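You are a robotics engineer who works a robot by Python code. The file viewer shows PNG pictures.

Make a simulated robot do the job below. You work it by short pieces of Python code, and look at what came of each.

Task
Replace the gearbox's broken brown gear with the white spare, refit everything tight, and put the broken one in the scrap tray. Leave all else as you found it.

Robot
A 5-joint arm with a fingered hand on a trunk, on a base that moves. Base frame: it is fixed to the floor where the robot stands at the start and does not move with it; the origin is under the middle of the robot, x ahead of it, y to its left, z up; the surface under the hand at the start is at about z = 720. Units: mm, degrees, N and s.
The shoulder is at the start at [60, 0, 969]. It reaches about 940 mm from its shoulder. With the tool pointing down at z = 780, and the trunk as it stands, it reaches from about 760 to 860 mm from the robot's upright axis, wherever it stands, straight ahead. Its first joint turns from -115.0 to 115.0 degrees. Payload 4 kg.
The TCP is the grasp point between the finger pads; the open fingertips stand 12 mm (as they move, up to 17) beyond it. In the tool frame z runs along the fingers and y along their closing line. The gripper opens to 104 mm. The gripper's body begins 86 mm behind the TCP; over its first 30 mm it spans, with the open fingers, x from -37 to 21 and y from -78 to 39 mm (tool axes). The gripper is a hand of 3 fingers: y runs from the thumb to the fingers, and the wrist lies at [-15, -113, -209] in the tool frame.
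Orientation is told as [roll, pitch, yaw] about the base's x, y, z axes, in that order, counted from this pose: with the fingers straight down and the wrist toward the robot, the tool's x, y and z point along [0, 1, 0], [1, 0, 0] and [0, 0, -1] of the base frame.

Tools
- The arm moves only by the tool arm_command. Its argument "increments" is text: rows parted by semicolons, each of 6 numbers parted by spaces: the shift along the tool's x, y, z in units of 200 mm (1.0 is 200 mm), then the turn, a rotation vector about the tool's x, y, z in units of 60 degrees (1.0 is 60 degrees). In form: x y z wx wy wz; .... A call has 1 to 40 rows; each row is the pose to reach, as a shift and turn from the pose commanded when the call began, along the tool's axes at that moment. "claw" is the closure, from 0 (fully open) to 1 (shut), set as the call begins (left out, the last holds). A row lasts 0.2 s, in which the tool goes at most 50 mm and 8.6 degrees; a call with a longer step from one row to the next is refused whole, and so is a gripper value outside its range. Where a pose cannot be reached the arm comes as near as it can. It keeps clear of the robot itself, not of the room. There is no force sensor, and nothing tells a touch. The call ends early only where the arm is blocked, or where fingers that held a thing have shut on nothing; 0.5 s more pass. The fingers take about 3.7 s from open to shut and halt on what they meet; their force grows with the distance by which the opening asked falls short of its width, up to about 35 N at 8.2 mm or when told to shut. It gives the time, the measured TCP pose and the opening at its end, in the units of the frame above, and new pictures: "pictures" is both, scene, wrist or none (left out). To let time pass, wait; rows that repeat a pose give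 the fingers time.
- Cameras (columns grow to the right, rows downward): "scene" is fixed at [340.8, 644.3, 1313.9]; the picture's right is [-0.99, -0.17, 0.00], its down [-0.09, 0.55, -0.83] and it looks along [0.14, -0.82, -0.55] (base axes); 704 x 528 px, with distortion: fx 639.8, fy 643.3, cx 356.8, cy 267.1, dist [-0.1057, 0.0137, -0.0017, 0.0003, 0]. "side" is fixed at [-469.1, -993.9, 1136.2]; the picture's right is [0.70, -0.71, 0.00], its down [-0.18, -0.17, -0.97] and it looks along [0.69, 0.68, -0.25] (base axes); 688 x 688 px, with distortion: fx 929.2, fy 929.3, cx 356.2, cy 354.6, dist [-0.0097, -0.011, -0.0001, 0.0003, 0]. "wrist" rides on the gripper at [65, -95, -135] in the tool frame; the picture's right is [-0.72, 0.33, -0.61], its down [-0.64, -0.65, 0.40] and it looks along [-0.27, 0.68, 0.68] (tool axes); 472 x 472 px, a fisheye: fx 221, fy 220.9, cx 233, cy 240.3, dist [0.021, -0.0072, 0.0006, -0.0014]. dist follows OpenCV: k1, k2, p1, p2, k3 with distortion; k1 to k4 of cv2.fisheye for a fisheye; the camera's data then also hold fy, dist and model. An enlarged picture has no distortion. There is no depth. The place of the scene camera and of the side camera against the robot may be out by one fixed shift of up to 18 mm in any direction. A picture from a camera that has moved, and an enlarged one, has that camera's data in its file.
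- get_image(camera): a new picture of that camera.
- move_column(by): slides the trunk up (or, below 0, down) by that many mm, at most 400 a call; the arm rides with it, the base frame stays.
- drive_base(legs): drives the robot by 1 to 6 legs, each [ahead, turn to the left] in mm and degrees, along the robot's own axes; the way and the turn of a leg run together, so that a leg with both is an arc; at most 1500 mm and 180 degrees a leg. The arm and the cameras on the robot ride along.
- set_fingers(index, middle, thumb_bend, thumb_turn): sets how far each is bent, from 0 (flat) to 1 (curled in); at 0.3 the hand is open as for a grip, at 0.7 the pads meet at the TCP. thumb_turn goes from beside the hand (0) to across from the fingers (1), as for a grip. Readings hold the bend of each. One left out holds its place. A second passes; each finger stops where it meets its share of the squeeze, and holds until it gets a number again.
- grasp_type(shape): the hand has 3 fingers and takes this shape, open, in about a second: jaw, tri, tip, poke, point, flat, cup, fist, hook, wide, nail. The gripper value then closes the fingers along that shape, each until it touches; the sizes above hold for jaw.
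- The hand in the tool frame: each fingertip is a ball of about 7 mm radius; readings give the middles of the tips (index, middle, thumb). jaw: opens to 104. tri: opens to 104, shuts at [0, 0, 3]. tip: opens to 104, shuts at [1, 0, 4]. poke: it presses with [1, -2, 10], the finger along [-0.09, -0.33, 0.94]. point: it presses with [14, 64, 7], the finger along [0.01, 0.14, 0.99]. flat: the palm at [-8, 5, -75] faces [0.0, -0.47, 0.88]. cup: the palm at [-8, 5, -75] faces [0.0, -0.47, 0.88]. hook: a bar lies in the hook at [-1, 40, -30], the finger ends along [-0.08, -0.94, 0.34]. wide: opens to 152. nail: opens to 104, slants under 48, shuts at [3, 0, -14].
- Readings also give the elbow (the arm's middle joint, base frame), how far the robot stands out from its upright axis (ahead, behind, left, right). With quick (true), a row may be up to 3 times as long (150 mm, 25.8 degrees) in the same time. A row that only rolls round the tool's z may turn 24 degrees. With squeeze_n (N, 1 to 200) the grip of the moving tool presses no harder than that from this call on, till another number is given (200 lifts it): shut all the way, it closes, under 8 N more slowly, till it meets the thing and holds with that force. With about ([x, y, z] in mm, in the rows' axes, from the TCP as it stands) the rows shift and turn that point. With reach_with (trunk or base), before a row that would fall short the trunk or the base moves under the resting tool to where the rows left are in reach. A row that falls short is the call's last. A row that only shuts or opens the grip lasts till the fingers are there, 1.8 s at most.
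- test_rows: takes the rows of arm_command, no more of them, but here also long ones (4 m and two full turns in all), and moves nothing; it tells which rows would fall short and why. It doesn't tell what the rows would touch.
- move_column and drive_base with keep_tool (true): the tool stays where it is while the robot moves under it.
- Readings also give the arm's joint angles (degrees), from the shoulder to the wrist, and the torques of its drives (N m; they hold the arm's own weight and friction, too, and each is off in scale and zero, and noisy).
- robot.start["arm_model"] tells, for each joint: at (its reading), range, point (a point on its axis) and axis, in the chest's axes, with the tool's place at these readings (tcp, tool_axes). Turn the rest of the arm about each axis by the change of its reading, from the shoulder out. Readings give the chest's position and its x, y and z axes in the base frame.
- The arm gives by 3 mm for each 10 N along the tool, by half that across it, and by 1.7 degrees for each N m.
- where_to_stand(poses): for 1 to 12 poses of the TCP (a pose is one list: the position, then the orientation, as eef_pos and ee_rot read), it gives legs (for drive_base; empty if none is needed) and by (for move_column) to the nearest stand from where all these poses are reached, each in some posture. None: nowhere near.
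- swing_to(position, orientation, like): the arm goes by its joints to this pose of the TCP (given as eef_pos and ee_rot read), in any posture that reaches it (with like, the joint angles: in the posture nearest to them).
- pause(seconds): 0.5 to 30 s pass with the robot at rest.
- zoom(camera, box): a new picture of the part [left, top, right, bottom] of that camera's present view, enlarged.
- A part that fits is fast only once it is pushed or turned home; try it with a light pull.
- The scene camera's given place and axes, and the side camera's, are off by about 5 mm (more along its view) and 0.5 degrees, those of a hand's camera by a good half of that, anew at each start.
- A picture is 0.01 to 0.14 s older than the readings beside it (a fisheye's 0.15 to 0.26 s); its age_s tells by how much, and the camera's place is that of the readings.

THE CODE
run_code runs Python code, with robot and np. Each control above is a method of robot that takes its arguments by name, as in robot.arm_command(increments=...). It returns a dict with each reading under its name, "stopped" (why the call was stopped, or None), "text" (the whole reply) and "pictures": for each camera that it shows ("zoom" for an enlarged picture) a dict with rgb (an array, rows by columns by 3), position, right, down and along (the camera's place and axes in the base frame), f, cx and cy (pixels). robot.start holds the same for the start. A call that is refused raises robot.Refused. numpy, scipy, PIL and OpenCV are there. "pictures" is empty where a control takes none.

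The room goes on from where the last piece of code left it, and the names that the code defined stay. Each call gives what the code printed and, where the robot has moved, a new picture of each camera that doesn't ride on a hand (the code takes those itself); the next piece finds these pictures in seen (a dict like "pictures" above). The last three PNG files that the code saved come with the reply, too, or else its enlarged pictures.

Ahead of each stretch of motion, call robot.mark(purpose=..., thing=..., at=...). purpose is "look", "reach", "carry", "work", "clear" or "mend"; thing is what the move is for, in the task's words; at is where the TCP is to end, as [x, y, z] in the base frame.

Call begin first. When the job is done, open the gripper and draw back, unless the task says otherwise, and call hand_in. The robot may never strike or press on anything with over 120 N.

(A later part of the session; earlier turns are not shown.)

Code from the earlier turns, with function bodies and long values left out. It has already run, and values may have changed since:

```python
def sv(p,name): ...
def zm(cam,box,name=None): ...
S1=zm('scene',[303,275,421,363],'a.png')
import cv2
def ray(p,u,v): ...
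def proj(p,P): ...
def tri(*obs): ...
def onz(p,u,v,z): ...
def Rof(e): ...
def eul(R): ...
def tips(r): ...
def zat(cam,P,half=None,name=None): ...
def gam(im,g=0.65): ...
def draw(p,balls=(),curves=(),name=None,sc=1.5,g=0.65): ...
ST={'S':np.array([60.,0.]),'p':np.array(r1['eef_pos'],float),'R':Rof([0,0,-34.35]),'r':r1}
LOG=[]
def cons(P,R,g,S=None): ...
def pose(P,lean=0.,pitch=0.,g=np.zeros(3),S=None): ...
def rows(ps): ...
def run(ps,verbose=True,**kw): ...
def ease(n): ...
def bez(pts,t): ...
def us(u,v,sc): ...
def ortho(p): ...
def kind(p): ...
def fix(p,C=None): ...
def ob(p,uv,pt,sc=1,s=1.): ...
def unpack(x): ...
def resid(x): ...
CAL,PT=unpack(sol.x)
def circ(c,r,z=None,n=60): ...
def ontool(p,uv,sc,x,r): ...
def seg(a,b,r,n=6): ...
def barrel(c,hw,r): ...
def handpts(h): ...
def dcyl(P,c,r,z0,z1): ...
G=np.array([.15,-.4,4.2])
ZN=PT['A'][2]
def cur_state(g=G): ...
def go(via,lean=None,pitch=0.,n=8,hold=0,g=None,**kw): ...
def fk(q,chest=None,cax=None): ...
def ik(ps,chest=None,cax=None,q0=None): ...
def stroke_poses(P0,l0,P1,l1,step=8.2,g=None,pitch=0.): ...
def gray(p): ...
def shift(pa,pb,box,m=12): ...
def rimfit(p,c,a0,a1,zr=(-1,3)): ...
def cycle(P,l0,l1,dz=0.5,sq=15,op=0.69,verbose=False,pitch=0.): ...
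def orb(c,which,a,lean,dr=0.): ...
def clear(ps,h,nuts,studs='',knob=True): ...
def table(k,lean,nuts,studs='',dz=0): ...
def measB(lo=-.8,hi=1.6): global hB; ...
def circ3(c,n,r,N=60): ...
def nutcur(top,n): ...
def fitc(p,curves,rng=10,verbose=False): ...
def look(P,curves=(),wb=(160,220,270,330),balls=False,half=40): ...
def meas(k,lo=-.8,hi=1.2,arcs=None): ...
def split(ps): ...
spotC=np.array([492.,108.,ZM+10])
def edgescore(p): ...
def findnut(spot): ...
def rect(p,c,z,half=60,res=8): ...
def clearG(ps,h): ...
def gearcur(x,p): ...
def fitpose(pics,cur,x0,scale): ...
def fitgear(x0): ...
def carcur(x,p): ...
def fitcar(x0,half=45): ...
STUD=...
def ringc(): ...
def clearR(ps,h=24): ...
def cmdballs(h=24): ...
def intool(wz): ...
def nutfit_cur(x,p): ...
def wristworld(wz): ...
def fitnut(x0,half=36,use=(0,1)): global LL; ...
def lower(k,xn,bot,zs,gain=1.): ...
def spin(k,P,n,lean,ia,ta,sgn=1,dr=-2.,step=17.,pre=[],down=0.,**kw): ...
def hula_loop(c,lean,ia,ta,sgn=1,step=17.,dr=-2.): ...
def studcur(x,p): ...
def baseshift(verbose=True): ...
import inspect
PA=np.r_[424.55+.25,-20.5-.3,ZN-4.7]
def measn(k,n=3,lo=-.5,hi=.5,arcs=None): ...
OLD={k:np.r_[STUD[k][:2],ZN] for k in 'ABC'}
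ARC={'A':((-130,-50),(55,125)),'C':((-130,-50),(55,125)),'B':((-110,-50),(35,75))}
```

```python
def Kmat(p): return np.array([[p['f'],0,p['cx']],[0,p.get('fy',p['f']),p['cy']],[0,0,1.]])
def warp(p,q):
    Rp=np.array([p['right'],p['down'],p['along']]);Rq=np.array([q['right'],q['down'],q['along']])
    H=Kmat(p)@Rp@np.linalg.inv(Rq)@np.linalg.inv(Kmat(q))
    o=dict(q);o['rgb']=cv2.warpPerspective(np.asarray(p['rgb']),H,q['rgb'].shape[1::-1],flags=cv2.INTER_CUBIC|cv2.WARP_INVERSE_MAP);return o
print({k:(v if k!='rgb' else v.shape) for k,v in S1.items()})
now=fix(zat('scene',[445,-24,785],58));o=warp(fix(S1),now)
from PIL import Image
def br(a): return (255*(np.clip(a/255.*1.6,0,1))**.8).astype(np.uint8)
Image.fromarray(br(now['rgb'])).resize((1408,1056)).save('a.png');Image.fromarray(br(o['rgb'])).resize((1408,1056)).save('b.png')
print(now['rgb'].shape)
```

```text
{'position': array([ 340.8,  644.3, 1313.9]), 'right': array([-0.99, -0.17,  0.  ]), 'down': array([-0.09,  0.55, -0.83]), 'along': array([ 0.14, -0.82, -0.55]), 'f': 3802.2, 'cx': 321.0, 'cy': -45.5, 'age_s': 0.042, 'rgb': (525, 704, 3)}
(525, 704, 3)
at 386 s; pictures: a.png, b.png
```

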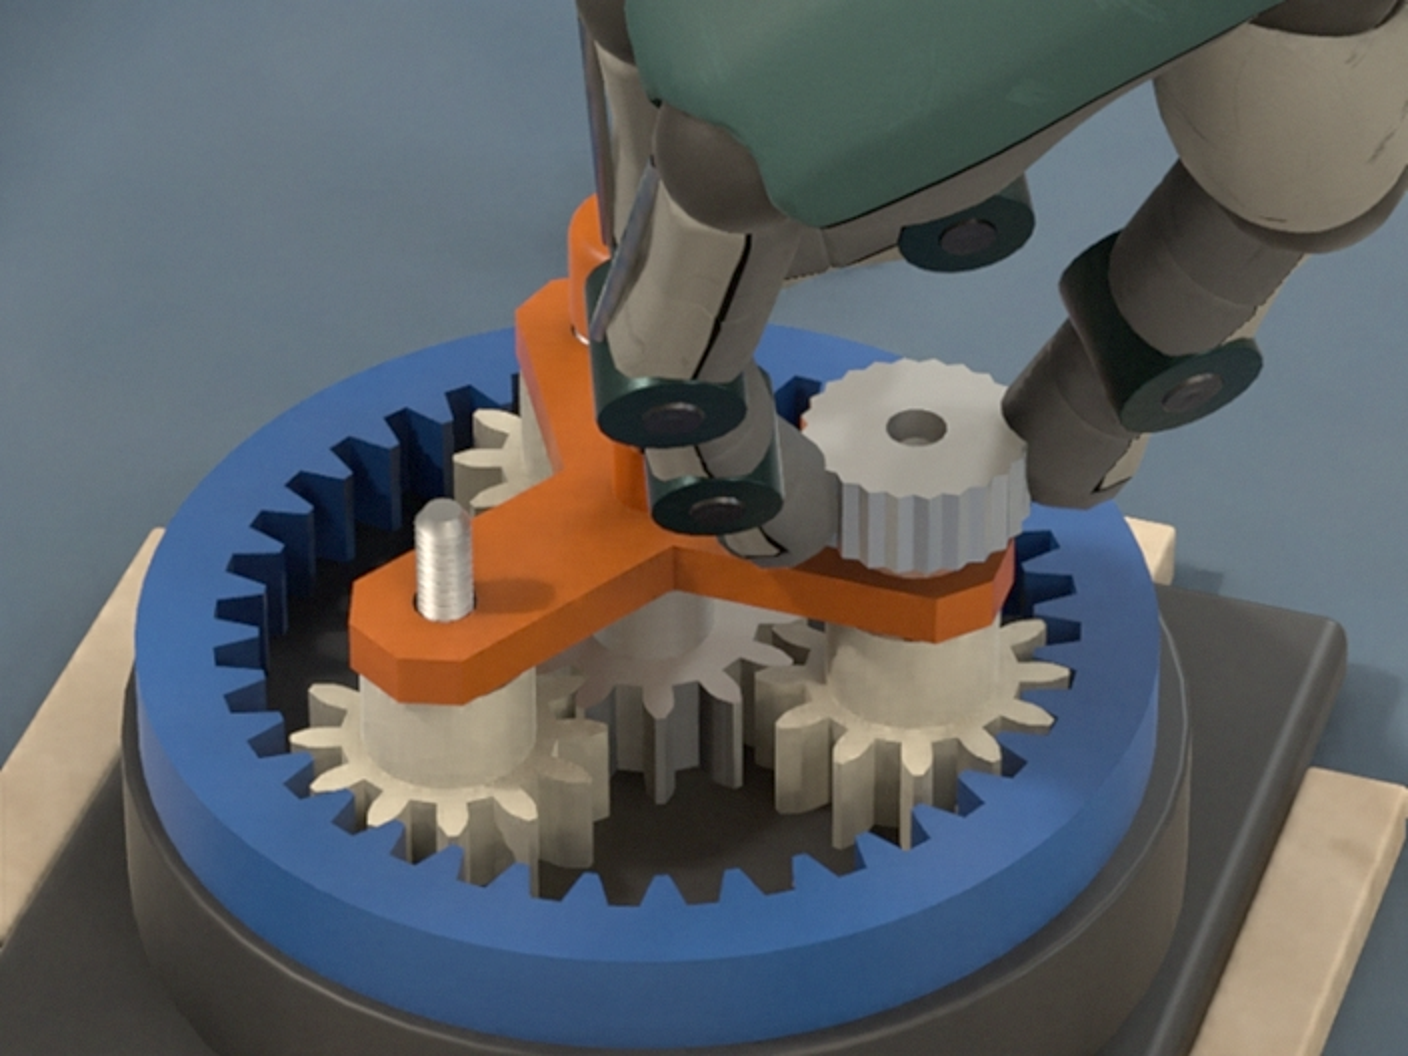

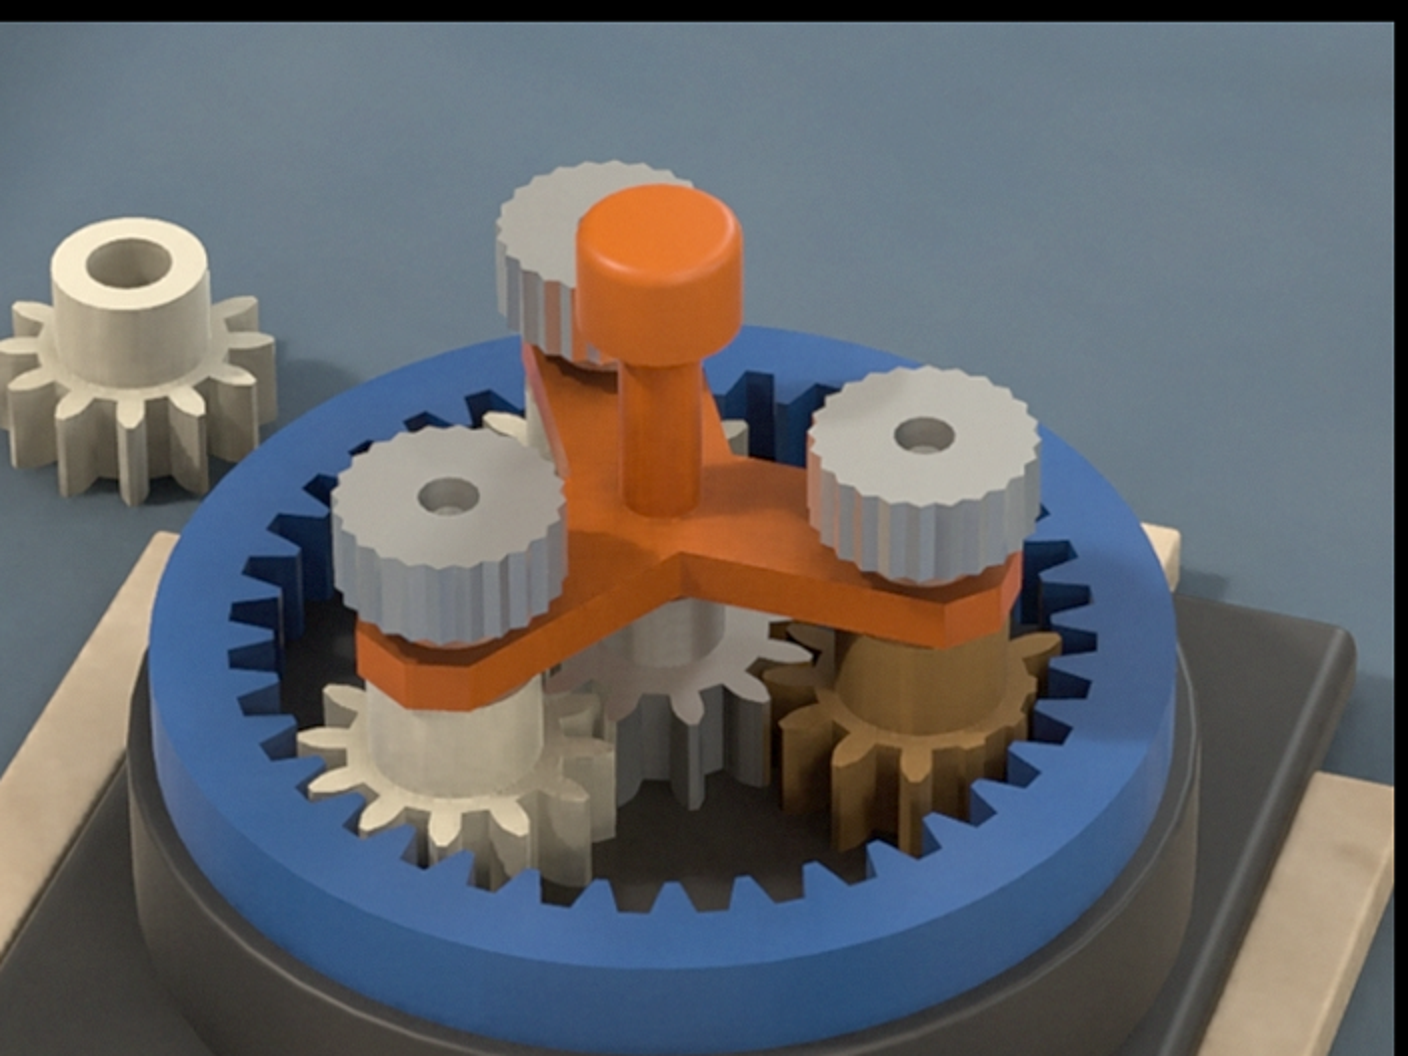

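```python
for nm,bx in dict(hole=(440,203,484,233),corner=(640,300,685,345),carA=(440,295,500,322),carC=(182,325,250,353),drumF=(330,495,470,512),fenceL=(60,258,82,290),fenceR=(645,378,682,410),mid=(320,265,370,297)).items():
    print(nm,shift(o,now,bx,10))
print((proj(now,PT['A'])-proj(now,PT['A']+[0,0,1])),(proj(now,PT['A'])-proj(now,PT['A']+[0,1,0])))
```

```text
hole [-3.91 -3.72  0.98]
corner [-4.53 -4.05  0.99]
carA [-5.02 -6.68  0.55]
carC [-2.72 -1.15  0.65]
drumF [-6.51 -3.81  0.98]
fenceL [-10.    10.     0.94]
fenceR [-2.64 -2.14  0.99]
mid [-10.    1.    0.4]
[[-0.06  3.69]] [[ 0.66 -2.77]]
at 386 s; pictures: none, as the robot has not moved
```

```python
cycle(PA,-45,-20,dz=0,sq=27)
measn('A',1)
```

```text
t 390.6 pos [424.8, -16.9, 806.6] rot [-19.7, -0.1, 22.6] err [0.13 2.55 0.41] [ 0.32  0.02 -0.11] w 16.7 tips [1.0, 15.6, 4.2] [-0.9, -16.2, 2.9] tq [  2.64 -12.44  -4.73  -1.    -0.26]  
[[-0.07  2.4   0.24  0.03 -0.03 10.8   0.26  0.03]]
at 391 s; pictures: scene, side, 558_zoom.png
```

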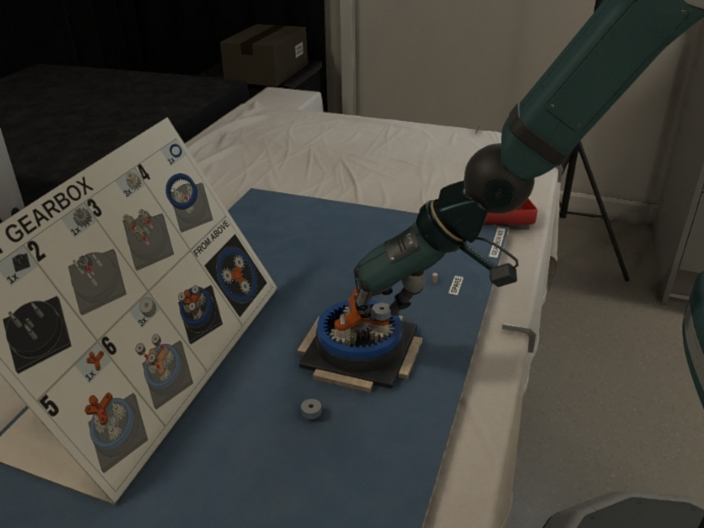

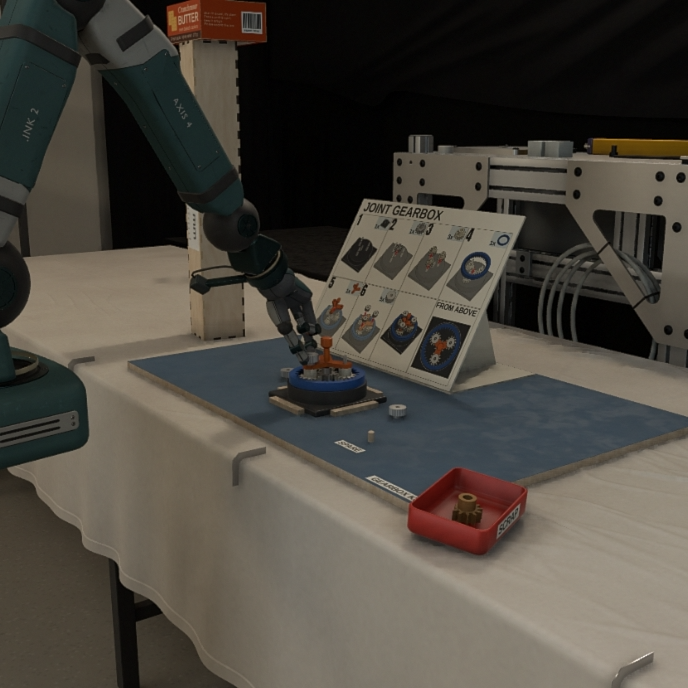

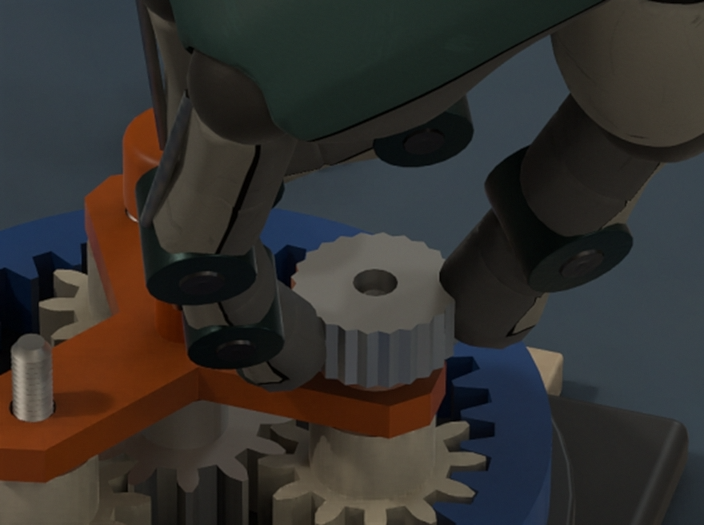

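```python
cycle(PA,-45,-20,dz=0,sq=35)
measn('A',1)
n2=fix(zat('scene',[445,-24,785],58))
for nm,bx in dict(hole=(440,203,484,233),corner=(640,300,685,345),stud=(200,243,245,300),fenceR=(645,378,682,410)).items():
    print(nm,shift(now,n2,bx,10))
```

```text
t 394.8 pos [424.5, -16.3, 805.9] rot [-19.7, 0.2, 22.8] err [-0.17  3.15 -0.29] [0.2  0.3  0.09] w 15.3 tips [0.8, 15.4, 3.6] [-1.8, -18.1, 2.4] tq [  2.92 -12.32  -5.12  -1.12  -0.37]  
[[-0.07 12.3   0.25  0.03 -0.04  5.6   0.26  0.02]]
hole [0.06 0.09 0.99]
corner [ 0.01 -0.    1.  ]
stud [-0.08 -0.12  1.  ]
fenceR [ 0.02 -0.04  1.  ]
at 395 s; pictures: scene, side, 562_zoom.png, 563_zoom.png
```

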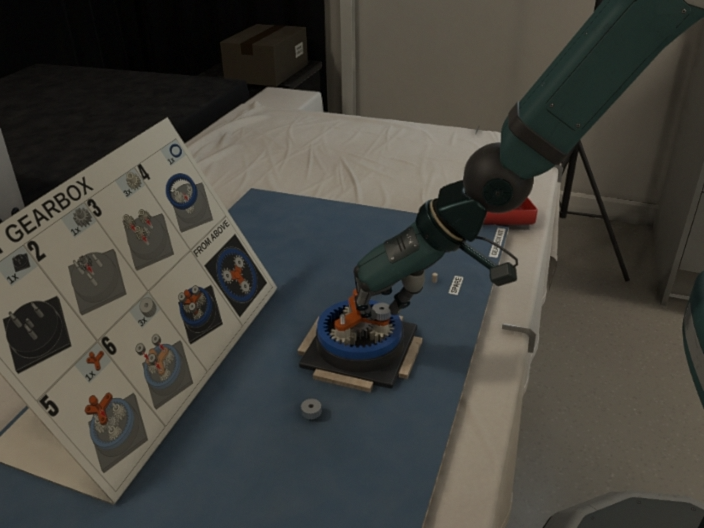

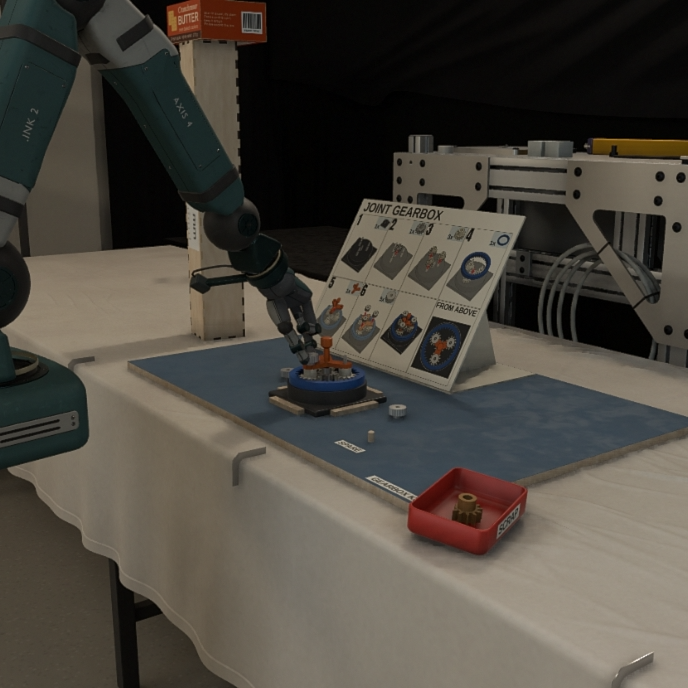

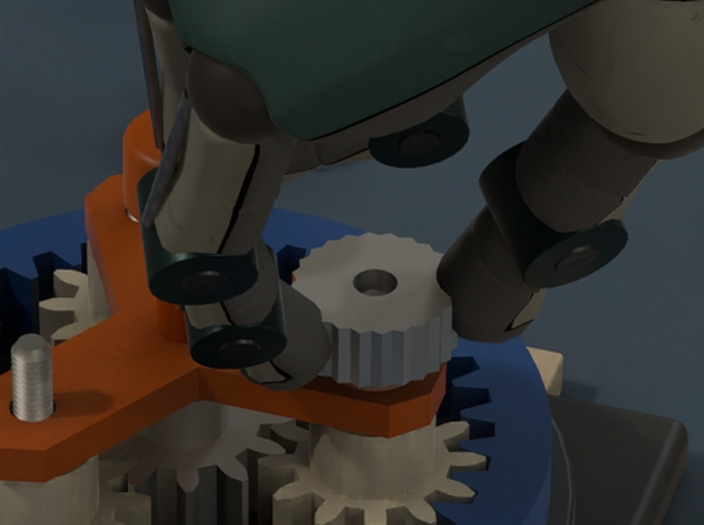

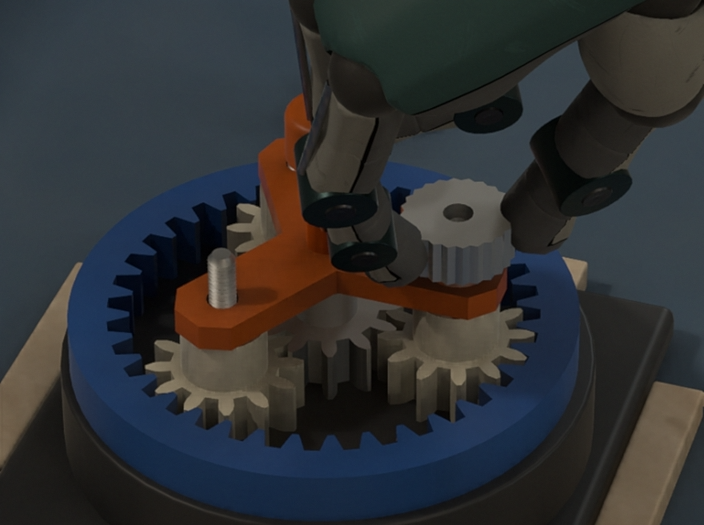

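```python
cycle(PA,-42,-22,dz=0,sq=35)
measn('A',1)
```

```text
t 398.9 pos [423.5, -17.5, 805.0] rot [-21.8, 0.0, 24.8] err [-1.06  1.83 -1.14] [ 0.18  0.08 -0.16] w 15.5 tips [1.0, 15.1, 2.9] [-4.0, -16.3, 3.2] tq [ -0.59 -13.23  -4.12  -0.97  -0.03]  
[[-0.08  9.    0.24  0.03 -0.06  2.3   0.25  0.02]]
at 399 s; pictures: scene, side, 567_zoom.png
```

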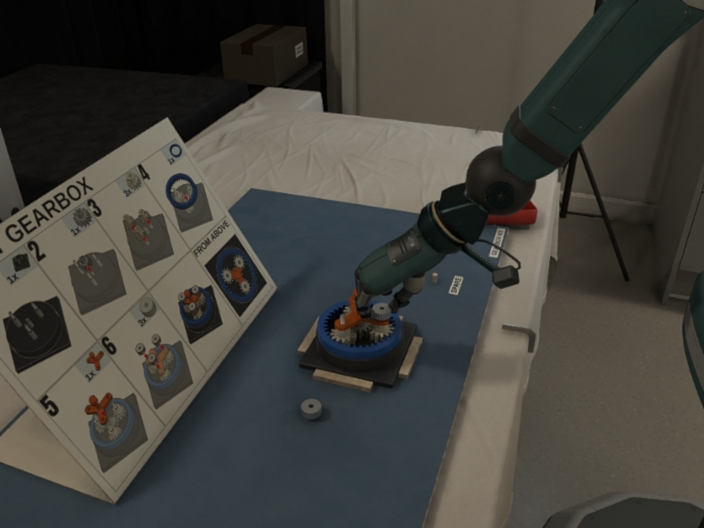

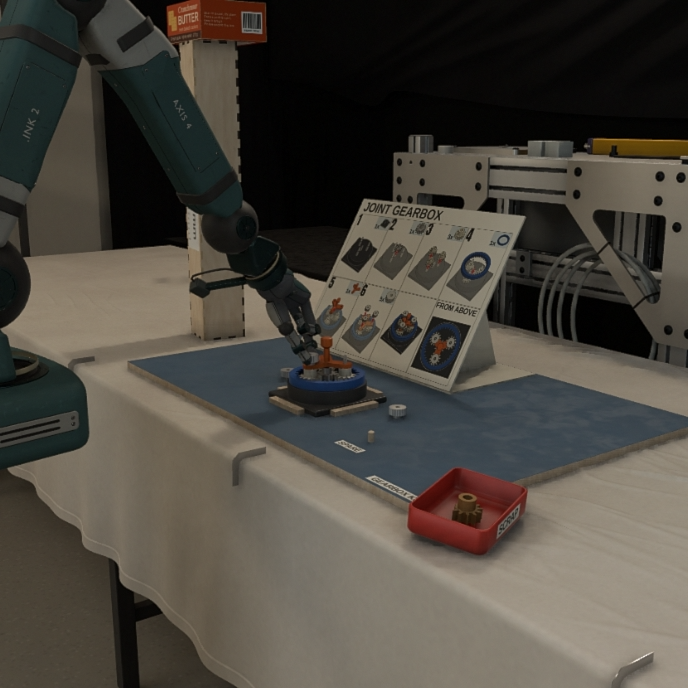

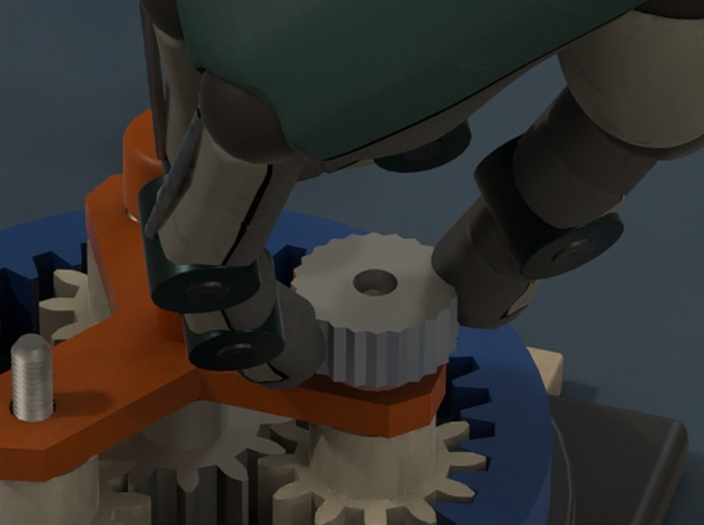

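```python
for i,l in enumerate(LOG):
    if l[2].get('claw')==1 or (l[3]['grip_width']<22):
        print(i,l[3]['clock'],np.round(l[0],1),np.round(eul(l[1]),0),l[2],np.round(np.array(l[3]['eef_pos'])-l[0],1),l[3]['fingertips'][0],l[3]['fingertips'][2])
```

```text
2 6.9 [464.6 -54.  804.8] [ 15.   0. -31.] {'claw': 1, 'squeeze_n': 15} [-0.1  1.1  1.2] [-0.7, 17.0, 3.6] [-0.1, -18.0, 2.2]
3 8.9 [464.8 -51.2 805.1] [-22.   0.  20.] {} [-0.1  0.6  1.4] [-0.7, 17.0, 3.6] [1.2, -17.9, 2.7]
5 15.2 [464.7 -51.1 805.3] [-24.   0.  22.] {'claw': 1, 'squeeze_n': 15} [ 0.5 -0.6  0.3] [1.0, 14.6, 3.5] [1.4, -19.2, 2.9]
7 21.3 [464.7 -51.1 805.4] [-24.   0.  22.] {'claw': 1, 'squeeze_n': 15} [1.2 0.9 1.5] [0.5, 15.5, 3.8] [0.2, -17.5, 3.4]
9 27.6 [464.7 -51.1 806.3] [-24.   0.  22.] {'claw': 1, 'squeeze_n': 15} [0.6 0.6 1.5] [0.0, 16.3, 4.6] [0.4, -18.8, 3.5]
11 34.0 [464.7 -51.1 806.4] [-24.   0.  22.] {'claw': 1, 'squeeze_n': 15} [0.1 0.6 0.3] [0.4, 15.6, 4.3] [0.1, -17.7, 3.2]
13 40.3 [464.7 -51.1 806.6] [-24.   0.  22.] {'claw': 1, 'squeeze_n': 15} [ 1.3 -1.2  1.1] [0.1, 14.8, 3.4] [-0.1, -18.0, 1.7]
15 46.6 [464.7 -51.1 806.7] [-24.   0.  22.] {'claw': 1, 'squeeze_n': 15} [0.6 0.3 0.6] [0.2, 14.6, 4.3] [0.7, -18.5, 2.8]
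17 52.9 [464.7 -51.1 806.8] [-24.   0.  22.] {'claw': 1, 'squeeze_n': 15} [0.5 0.7 0.9] [-0.7, 14.5, 4.2] [1.2, -18.0, 2.5]
19 59.9 [464.7 -51.1 807. ] [-24.   0.  22.] {'claw': 1, 'squeeze_n': 15} [ 0.7 -1.   0.2] [-0.1, 14.8, 4.1] [0.9, -19.2, 3.2]
21 66.3 [464.7 -51.1 807.1] [-24.   0.  22.] {'claw': 1, 'squeeze_n': 15} [ 0.8 -0.1  2. ] [0.1, 14.9, 3.2] [2.7, -18.4, 1.4]
23 73.6 [464.7 -51.1 807.2] [-24.   0.  22.] {'claw': 1, 'squeeze_n': 15} [ 1.6 -0.   0.7] [0.2, 14.3, 3.9] [2.4, -19.5, 2.0]
25 80.6 [464.7 -51.1 807.4] [-24.   0.  22.] {'claw': 1, 'squeeze_n': 15} [0.8 0.7 0.1] [-0.5, 15.8, 3.9] [0.8, -18.6, 3.0]
27 87.5 [464.7 -51.1 807.5] [-24.   0.  22.] {'claw': 1, 'squeeze_n': 15} [-0.1 -0.9  0.9] [0.9, 15.6, 3.7] [0.2, -17.8, 2.9]
29 94.1 [464.7 -51.1 807.7] [-24.   0.  22.] {'claw': 1, 'squeeze_n': 15} [1.5 0.5 1.3] [0.3, 15.1, 4.4] [0.0, -19.2, 3.5]
31 100.6 [464.7 -51.1 807.8] [-24.   0.  22.] {'claw': 1, 'squeeze_n': 15} [1.1 0.3 0.5] [-0.1, 14.9, 4.1] [1.9, -17.5, 3.3]
38 120.6 [464.7 -51.1 809.1] [-24.   0.  22.] {'claw': 1, 'squeeze_n': 15} [-0.2  2.4  1.3] [0.5, 13.8, 4.1] [1.2, -19.4, 2.9]
39 123.8 [ 468.5 -157.4  754.2] [-11.   0.  -7.] {} [-0.8  0.1  2. ] [0.5, 13.8, 4.1] [-0.8, -19.3, 3.3]
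40 125.4 [ 467.6 -159.   743.8] [ 12.   0. -40.] {} [-0.3  0.7  1.7] [0.5, 15.7, 4.0] [-0.2, -17.9, 2.9]
44 136.2 [472.4   0.2 806.1] [-9.  0. 11.] {'claw': 1, 'squeeze_n': 15} [-0.2  0.2  1.2] [0.3, 17.0, 3.6] [0.9, -16.9, 2.3]
46 140.0 [472.4   0.2 806.1] [-9.  0. 11.] {'claw': 1, 'squeeze_n': 15} [ 1.5 -0.6 -0.9] [1.1, 15.6, 3.8] [0.2, -16.8, 3.4]
55 175.0 [472.4   0.2 810.2] [-9.  0. 11.] {'claw': 1, 'squeeze_n': 15} [ 0.3 -0.  -1. ] [0.2, 15.7, 4.6] [0.6, -16.3, 3.5]
57 179.4 [472.4   0.2 810.9] [-9.  0. 11.] {'claw': 1, 'squeeze_n': 15} [ 1.  -0.9 -1.3] [-0.3, 15.8, 3.8] [-0.2, -16.8, 3.3]
59 183.8 [472.4   0.2 810.9] [-9.  0. 11.] {'claw': 1, 'squeeze_n': 15} [0.  0.9 1.5] [1.2, 15.7, 4.7] [0.9, -18.2, 3.5]
60 187.1 [492.4 107.5 750.2] [5. 0. 2.] {} [-2.  -0.7  2.1] [1.2, 15.7, 4.7] [0.9, -18.2, 3.5]
61 187.9 [492.4 107.5 744.7] [5. 0. 2.] {} [ 0.5 -0.3 -0.6] [1.2, 15.7, 4.7] [0.9, -18.2, 3.5]
64 195.2 [422.  -17.1 805.5] [-45.   0.  44.] {'claw': 1, 'squeeze_n': 18} [-0.2 -1.  -0.5] [2.2, 15.9, 4.0] [0.0, -16.9, 3.1]
66 199.4 [422.  -17.1 805.5] [-45.   0.  44.] {'claw': 1, 'squeeze_n': 18} [ 1.2 -0.3  0. ] [0.0, 16.3, 3.9] [1.2, -18.1, 1.7]
73 232.0 [422.  -17.1 810.3] [-44.   0.  43.] {'claw': 1, 'squeeze_n': 15} [ 0.2  0.1 -0.6] [0.7, 15.8, 3.4] [0.8, -18.6, 1.9]
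75 236.2 [422.  -17.1 810.5] [-45.   0.  44.] {'claw': 1, 'squeeze_n': 15} [ 1.1 -0.5 -0.4] [1.4, 15.7, 4.2] [0.6, -18.0, 3.1]
77 240.4 [422.  -17.1 810.5] [-45.   0.  44.] {'claw': 1, 'squeeze_n': 15} [ 0.7  0.5 -0.8] [-0.5, 16.0, 5.0] [-0.4, -17.9, 2.5]
79 244.7 [422.  -17.1 810.5] [-45.   0.  44.] {'claw': 1, 'squeeze_n': 15} [-1.3  2.3 -0.2] [1.2, 16.3, 4.4] [0.1, -18.2, 3.4]
80 248.3 [411.3 123.4 750. ] [-23.   0.  43.] {} [0.5 1.4 0.4] [1.2, 16.3, 4.4] [1.1, -17.3, 3.4]
81 249.2 [411.3 123.4 745. ] [-23.   0.  43.] {} [-0.4  1.7 -0.6] [1.2, 16.3, 4.4] [1.1, -17.3, 3.4]
84 255.6 [453.5 -24.1 825.2] [ 0.  0. -4.] {'claw': 1, 'squeeze_n': 14} [ 0.8  0.4 -0.4] [0.2, 11.8, 4.1] [0.3, -15.2, 3.0]
85 257.4 [453.5 -24.1 852.2] [ 0.  0. -4.] {} [-0.6  1.  -1.8] [0.2, 11.8, 4.1] [0.3, -15.2, 3.0]
86 260.2 [ 455.3 -245.3  776.4] [  0.   0. -27.] {} [ 0.3  1.8 -0.9] [0.2, 11.8, 4.1] [0.3, -15.2, 3.0]
87 261.0 [ 455.3 -245.3  771.6] [  0.   0. -27.] {} [-0.7  1.3 -1.7] [0.2, 11.8, 4.1] [0.3, -15.2, 3.0]
91 268.4 [423.8 -17.9 785.5] [-22.   0.  25.] {'claw': 1, 'squeeze_n': 12} [-0.8  1.4  1. ] [1.0, 13.0, 5.0] [-0.4, -16.6, 3.4]
92 270.6 [423.8 -17.9 835.5] [-22.   0.  25.] {} [-1.1 -0.3  1. ] [1.0, 14.7, 3.4] [0.4, -14.8, 3.1]
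93 275.1 [ 264.  -441.9  758. ] [-22.   0. -27.] {} [-0.4  1.  -1.2] [1.9, 12.6, 4.5] [0.6, -16.0, 2.7]
94 275.6 [ 264.  -441.9  756.8] [-22.   0. -27.] {} [-1.   1.3 -2.1] [1.9, 12.6, 4.5] [0.6, -16.0, 2.7]
98 285.6 [ 538.4 -198.2  757.2] [-19.   0.   5.] {'claw': 1, 'squeeze_n': 12} [-0.1  0.4 -1. ] [0.0, 11.8, 3.9] [0.4, -14.6, 3.4]
99 288.9 [423.6 -18.  833.5] [-20.   0.  23.] {} [-0.6 -0.8  0.6] [1.3, 12.1, 4.7] [0.4, -14.6, 3.4]
100 290.5 [424.4 -18.  810.5] [-20.   0.  23.] {} [0.9 1.2 0.6] [1.3, 12.1, 4.7] [0.4, -14.6, 3.4]
101 291.6 [425.1 -18.9 806. ] [-20.   0.  23.] {} [0.1 0.5 0.1] [1.3, 12.1, 4.7] [0.7, -15.1, 2.9]
102 292.8 [424.9 -19.1 798.4] [-24.   0.  27.] {} [-1.4  2.2  1.3] [1.3, 12.1, 4.7] [0.7, -15.1, 2.9]
103 293.9 [425.2 -19.8 794.8] [-26.   0.  29.] {} [ 0.8  1.2 -0. ] [1.3, 12.1, 4.7] [0.7, -15.1, 2.9]
104 294.9 [425.  -19.4 785. ] [-26.   0.  29.] {} [0.1 0.3 1.5] [1.3, 12.1, 4.7] [0.7, -15.1, 2.9]
107 301.9 [ 454.7 -244.4  772. ] [  0.   0. -27.] {'claw': 1, 'squeeze_n': 14} [-1.1  2.2  0.2] [-0.6, 13.1, 4.2] [-0.4, -14.6, 2.5]
108 305.2 [453.5 -24.1 847.7] [ 0.  0. -4.] {} [-0.2 -1.  -0.1] [-0.6, 13.1, 4.2] [-0.4, -14.6, 2.5]
109 306.1 [454.4 -24.  845.4] [-1.  0. -3.] {} [-0.3 -1.3  0.3] [-0.6, 13.1, 4.2] [-0.4, -14.6, 2.5]
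110 307.1 [454.6 -24.2 840.6] [-1.  0. -3.] {} [-0.9 -1.  -0.2] [-0.6, 13.1, 4.2] [-0.4, -14.6, 2.5]
111 308.5 [454.3 -24.6 825.5] [-1.  0. -3.] {} [-1.2  0.3  0.3] [-0.6, 13.1, 4.2] [-0.4, -14.6, 2.5]
118 319.5 [412.1 123.2 743.6] [-33.   0.  53.] {'claw': 1, 'squeeze_n': 12} [-1.4  0.2  2.2] [0.2, 17.9, 5.4] [0.6, -18.8, 2.9]
119 322.6 [422.5 -17.7 821. ] [-33.   0.  36.] {} [-1.2 -2.  -0.8] [-0.3, 15.9, 3.9] [-1.0, -17.9, 3.6]
120 323.2 [423.7 -16.7 818.4] [-33.   0.  36.] {} [0.8 1.2 0.1] [-0.3, 15.9, 3.9] [-1.0, -17.9, 3.6]
121 324.5 [423.1 -17.4 814. ] [-33.   0.  36.] {} [-1.2  0.8  0.4] [-0.3, 15.9, 3.9] [0.2, -17.2, 3.3]
122 325.7 [423.8 -18.2 807. ] [-33.   0.  36.] {} [-0.2 -0.4  1.2] [-0.3, 15.9, 3.9] [0.2, -17.2, 3.3]
123 326.7 [424.6 -18.9 807.4] [-20.   0.  23.] {} [-0.  -0.2  0.9] [-0.3, 15.9, 3.9] [-0.1, -17.5, 2.6]
134 369.2 [424.7 -19.5 806.1] [-20.   0.  23.] {'claw': 1, 'squeeze_n': 20} [-1.3  0.9 -0.2] [0.3, 15.7, 3.8] [-0.7, -17.1, 2.7]
136 373.6 [424.7 -19.5 806.1] [-20.   0.  23.] {'claw': 1, 'squeeze_n': 27} [0.1 0.7 0.5] [0.0, 14.9, 4.3] [1.5, -17.1, 2.1]
138 378.0 [424.7 -19.5 806.1] [-20.   0.  23.] {'claw': 1, 'squeeze_n': 27} [ 1.3  0.9 -1.1] [0.2, 15.3, 4.3] [0.2, -16.7, 3.1]
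140 382.4 [424.7 -19.5 806.1] [-20.   0.  23.] {'claw': 1, 'squeeze_n': 27} [-1.9  1.5 -0.6] [2.1, 15.0, 3.5] [-0.2, -17.3, 1.8]
142 386.2 [424.7 -19.5 806.2] [-20.   0.  23.] {'claw': 1, 'squeeze_n': 35} [-0.5  1.8 -1.1] [0.1, 14.6, 3.6] [-1.7, -17.1, 1.4]
144 390.6 [424.7 -19.5 806.2] [-20.   0.  23.] {'claw': 1, 'squeeze_n': 27} [0.1 2.6 0.4] [1.0, 15.6, 4.2] [-0.9, -16.2, 2.9]
146 394.8 [424.7 -19.5 806.2] [-20.   0.  23.] {'claw': 1, 'squeeze_n': 35} [-0.2  3.2 -0.3] [0.8, 15.4, 3.6] [-1.8, -18.1, 2.4]
148 398.9 [424.6 -19.3 806.1] [-22.   0.  25.] {'claw': 1, 'squeeze_n': 35} [-1.1  1.8 -1.1] [1.0, 15.1, 2.9] [-4.0, -16.3, 3.2]
at 399 s; pictures: none, as the robot has not moved
```

```python
robot.mark(purpose='clear',thing='gearbox nut (near)',at=list(np.round(ST['p'],1)))
run([(ST['p'],ST['R'])],claw=.69)
measn('A',1)
XC=findnut(spotC)
x,b=fitnut([*PT['A'][:2],ZN,0,0])
for i in range(114,124): print(i,np.round(LOG[i][0]+LOG[i][1]@G,1),np.round(eul(LOG[i][1]),0),LOG[i][2])
for i in range(41,45): print(i,np.round(LOG[i][0]+LOG[i][1]@G,1),np.round(eul(LOG[i][1]),0),LOG[i][2])
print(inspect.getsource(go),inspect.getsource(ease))
```

```text
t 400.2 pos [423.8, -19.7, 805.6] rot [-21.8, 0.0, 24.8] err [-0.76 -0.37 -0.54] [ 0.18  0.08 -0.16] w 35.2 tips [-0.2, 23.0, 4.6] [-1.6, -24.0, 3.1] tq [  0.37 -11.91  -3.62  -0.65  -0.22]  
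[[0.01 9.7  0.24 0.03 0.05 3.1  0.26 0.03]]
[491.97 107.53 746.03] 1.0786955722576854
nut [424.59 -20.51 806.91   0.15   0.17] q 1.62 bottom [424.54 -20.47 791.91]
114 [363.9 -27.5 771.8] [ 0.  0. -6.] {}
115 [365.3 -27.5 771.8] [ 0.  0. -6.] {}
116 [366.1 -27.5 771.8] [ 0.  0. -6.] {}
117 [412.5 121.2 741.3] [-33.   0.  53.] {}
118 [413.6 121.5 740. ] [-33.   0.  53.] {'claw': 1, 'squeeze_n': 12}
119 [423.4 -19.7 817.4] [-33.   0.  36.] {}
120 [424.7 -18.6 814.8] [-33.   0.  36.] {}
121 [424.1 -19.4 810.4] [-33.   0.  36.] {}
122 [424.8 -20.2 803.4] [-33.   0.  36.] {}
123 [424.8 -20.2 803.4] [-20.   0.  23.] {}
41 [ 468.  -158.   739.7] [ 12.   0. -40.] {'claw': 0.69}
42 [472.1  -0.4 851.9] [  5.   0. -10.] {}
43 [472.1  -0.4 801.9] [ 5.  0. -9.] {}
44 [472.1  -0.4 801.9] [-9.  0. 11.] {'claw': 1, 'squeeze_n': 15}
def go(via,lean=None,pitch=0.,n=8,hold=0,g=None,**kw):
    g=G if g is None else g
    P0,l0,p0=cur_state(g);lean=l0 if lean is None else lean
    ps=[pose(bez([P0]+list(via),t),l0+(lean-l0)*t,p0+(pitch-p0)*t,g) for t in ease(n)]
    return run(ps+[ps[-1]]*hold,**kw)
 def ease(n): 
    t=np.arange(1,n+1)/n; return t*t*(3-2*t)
at 400 s; pictures: scene, side, c.png, a.png, b.png
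```

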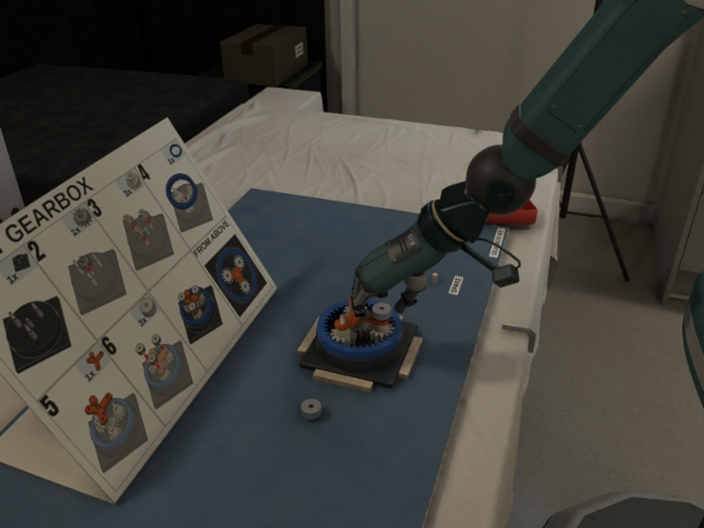

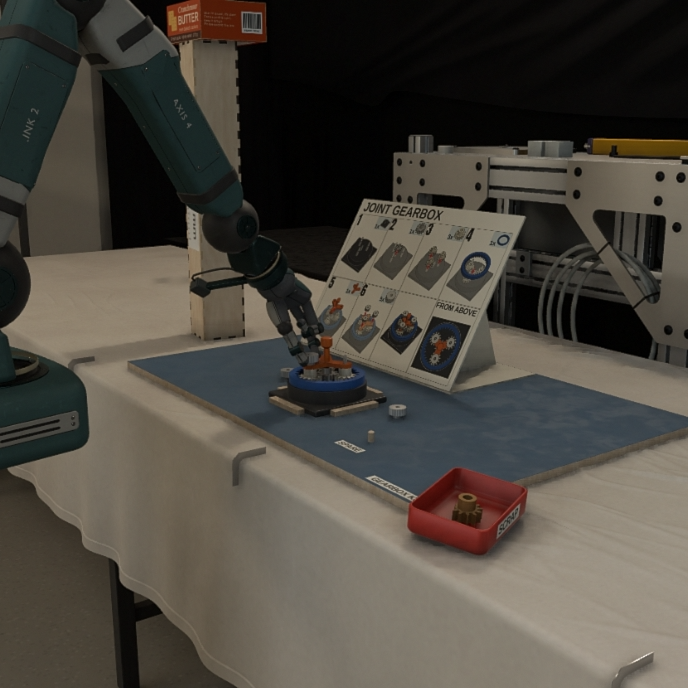

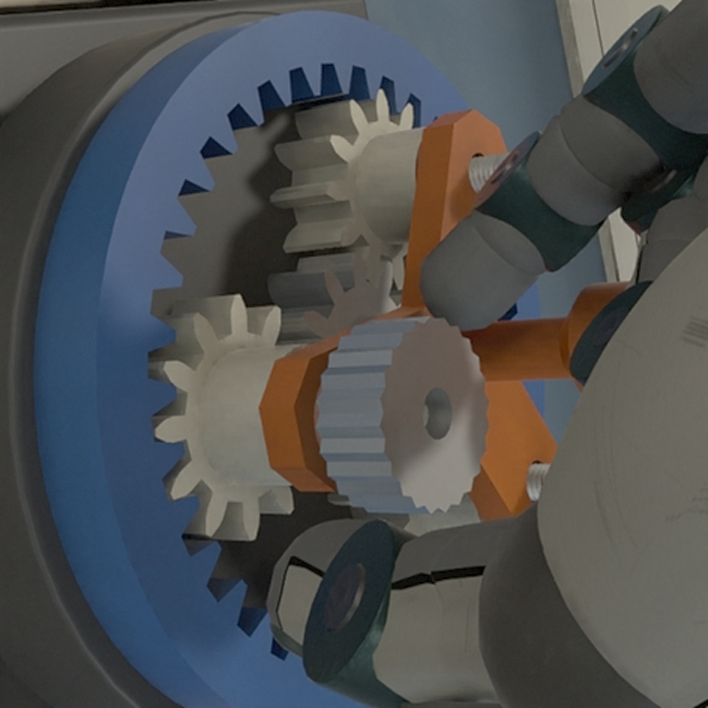

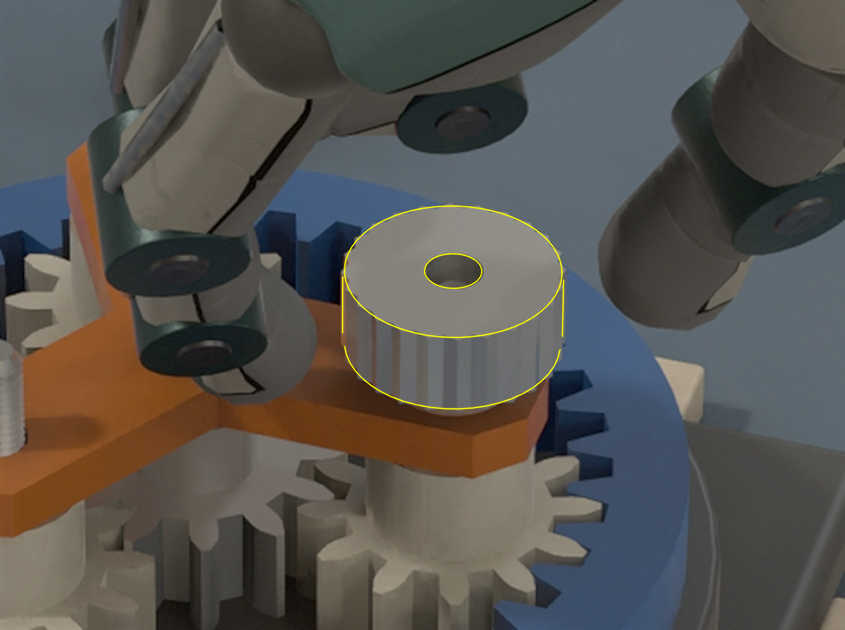

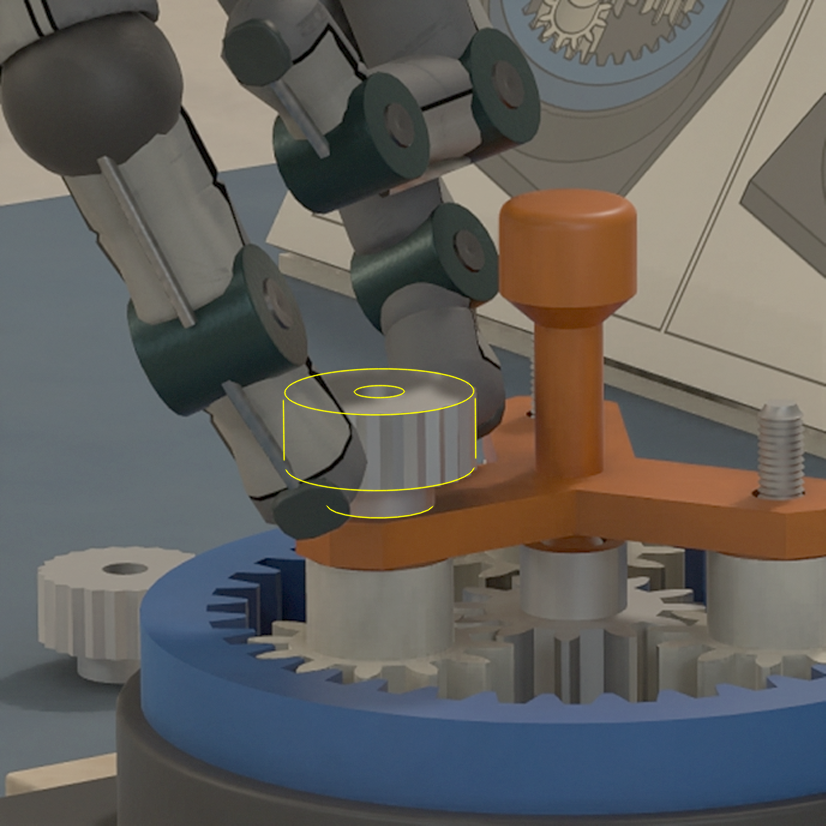

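```python
n3=fix(zat('scene',[445,-24,785],58))
for nm,bx in dict(hole=(440,203,484,233),corner=(640,300,685,345),stud=(200,243,245,300),fenceR=(645,378,682,410),carC=(170,300,250,353),ring=(60,280,130,400),drum=(560,380,610,480)).items():
    print(nm,shift(n2,n3,bx,10))
```

```text
hole [-0.01 -0.3   0.99]
corner [ 0.01 -0.01  1.  ]
stud [-0.03 -0.03  1.  ]
fenceR [ 0.02 -0.03  1.  ]
carC [-0.05 -0.11  0.99]
ring [-0.02 -0.01  1.  ]
drum [-0.01 -0.    0.99]
at 400 s; pictures: 576_zoom.png
```

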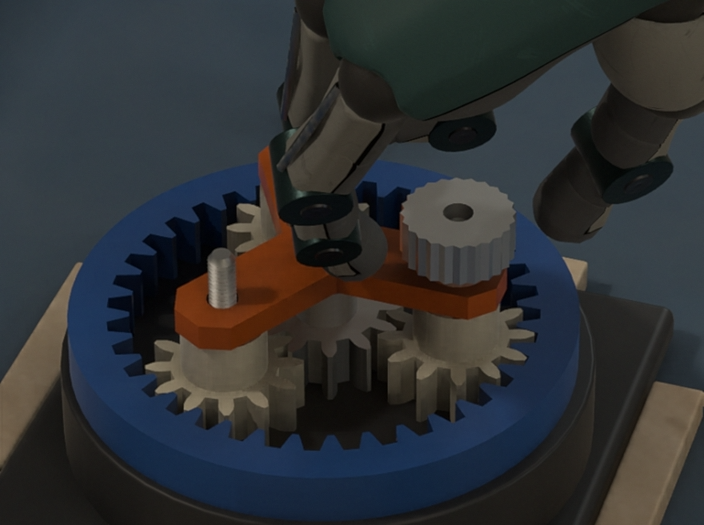

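```python
d3=fix(zat('side',[445,-24,795],40))
P0,l0,_=cur_state()
run([pose(P0+[-1.5,-.3,.8],-27,0,G)])
measn('A',2)
d4=fix(zat('side',[445,-24,795],40))
def bx(p,P,w,h): 
    u,v=proj(p,P)[0].astype(int);return (u-w,v-h,u+w,v+h)
print('knob',shift(d3,d4,bx(d3,PT['K']+[4,-4,-6],40,45),8),'nut',shift(d3,d4,bx(d3,PT['A']+[4,-4,-5],35,35),8))
```

```text
t 400.8 pos [421.1, -20.9, 808.8] rot [-26.7, 0.2, 29.9] err [-1.66 -1.53  2.  ] [ 0.16  0.32 -0.19] w 34.4 tips [-0.2, 23.0, 4.6] [-0.3, -23.8, 3.5] tq [ -0.06 -11.33  -3.89  -0.62  -0.17]  
[[0.01 9.7  0.25 0.03 0.05 3.1  0.26 0.03]
 [0.01 9.7  0.25 0.03 0.05 3.1  0.26 0.03]]
knob [ 0.02 -0.02  1.  ] nut [-0.11  0.1   0.79]
at 401 s; pictures: scene, side, 579_zoom.png, 580_zoom.png, 581_zoom.png
```

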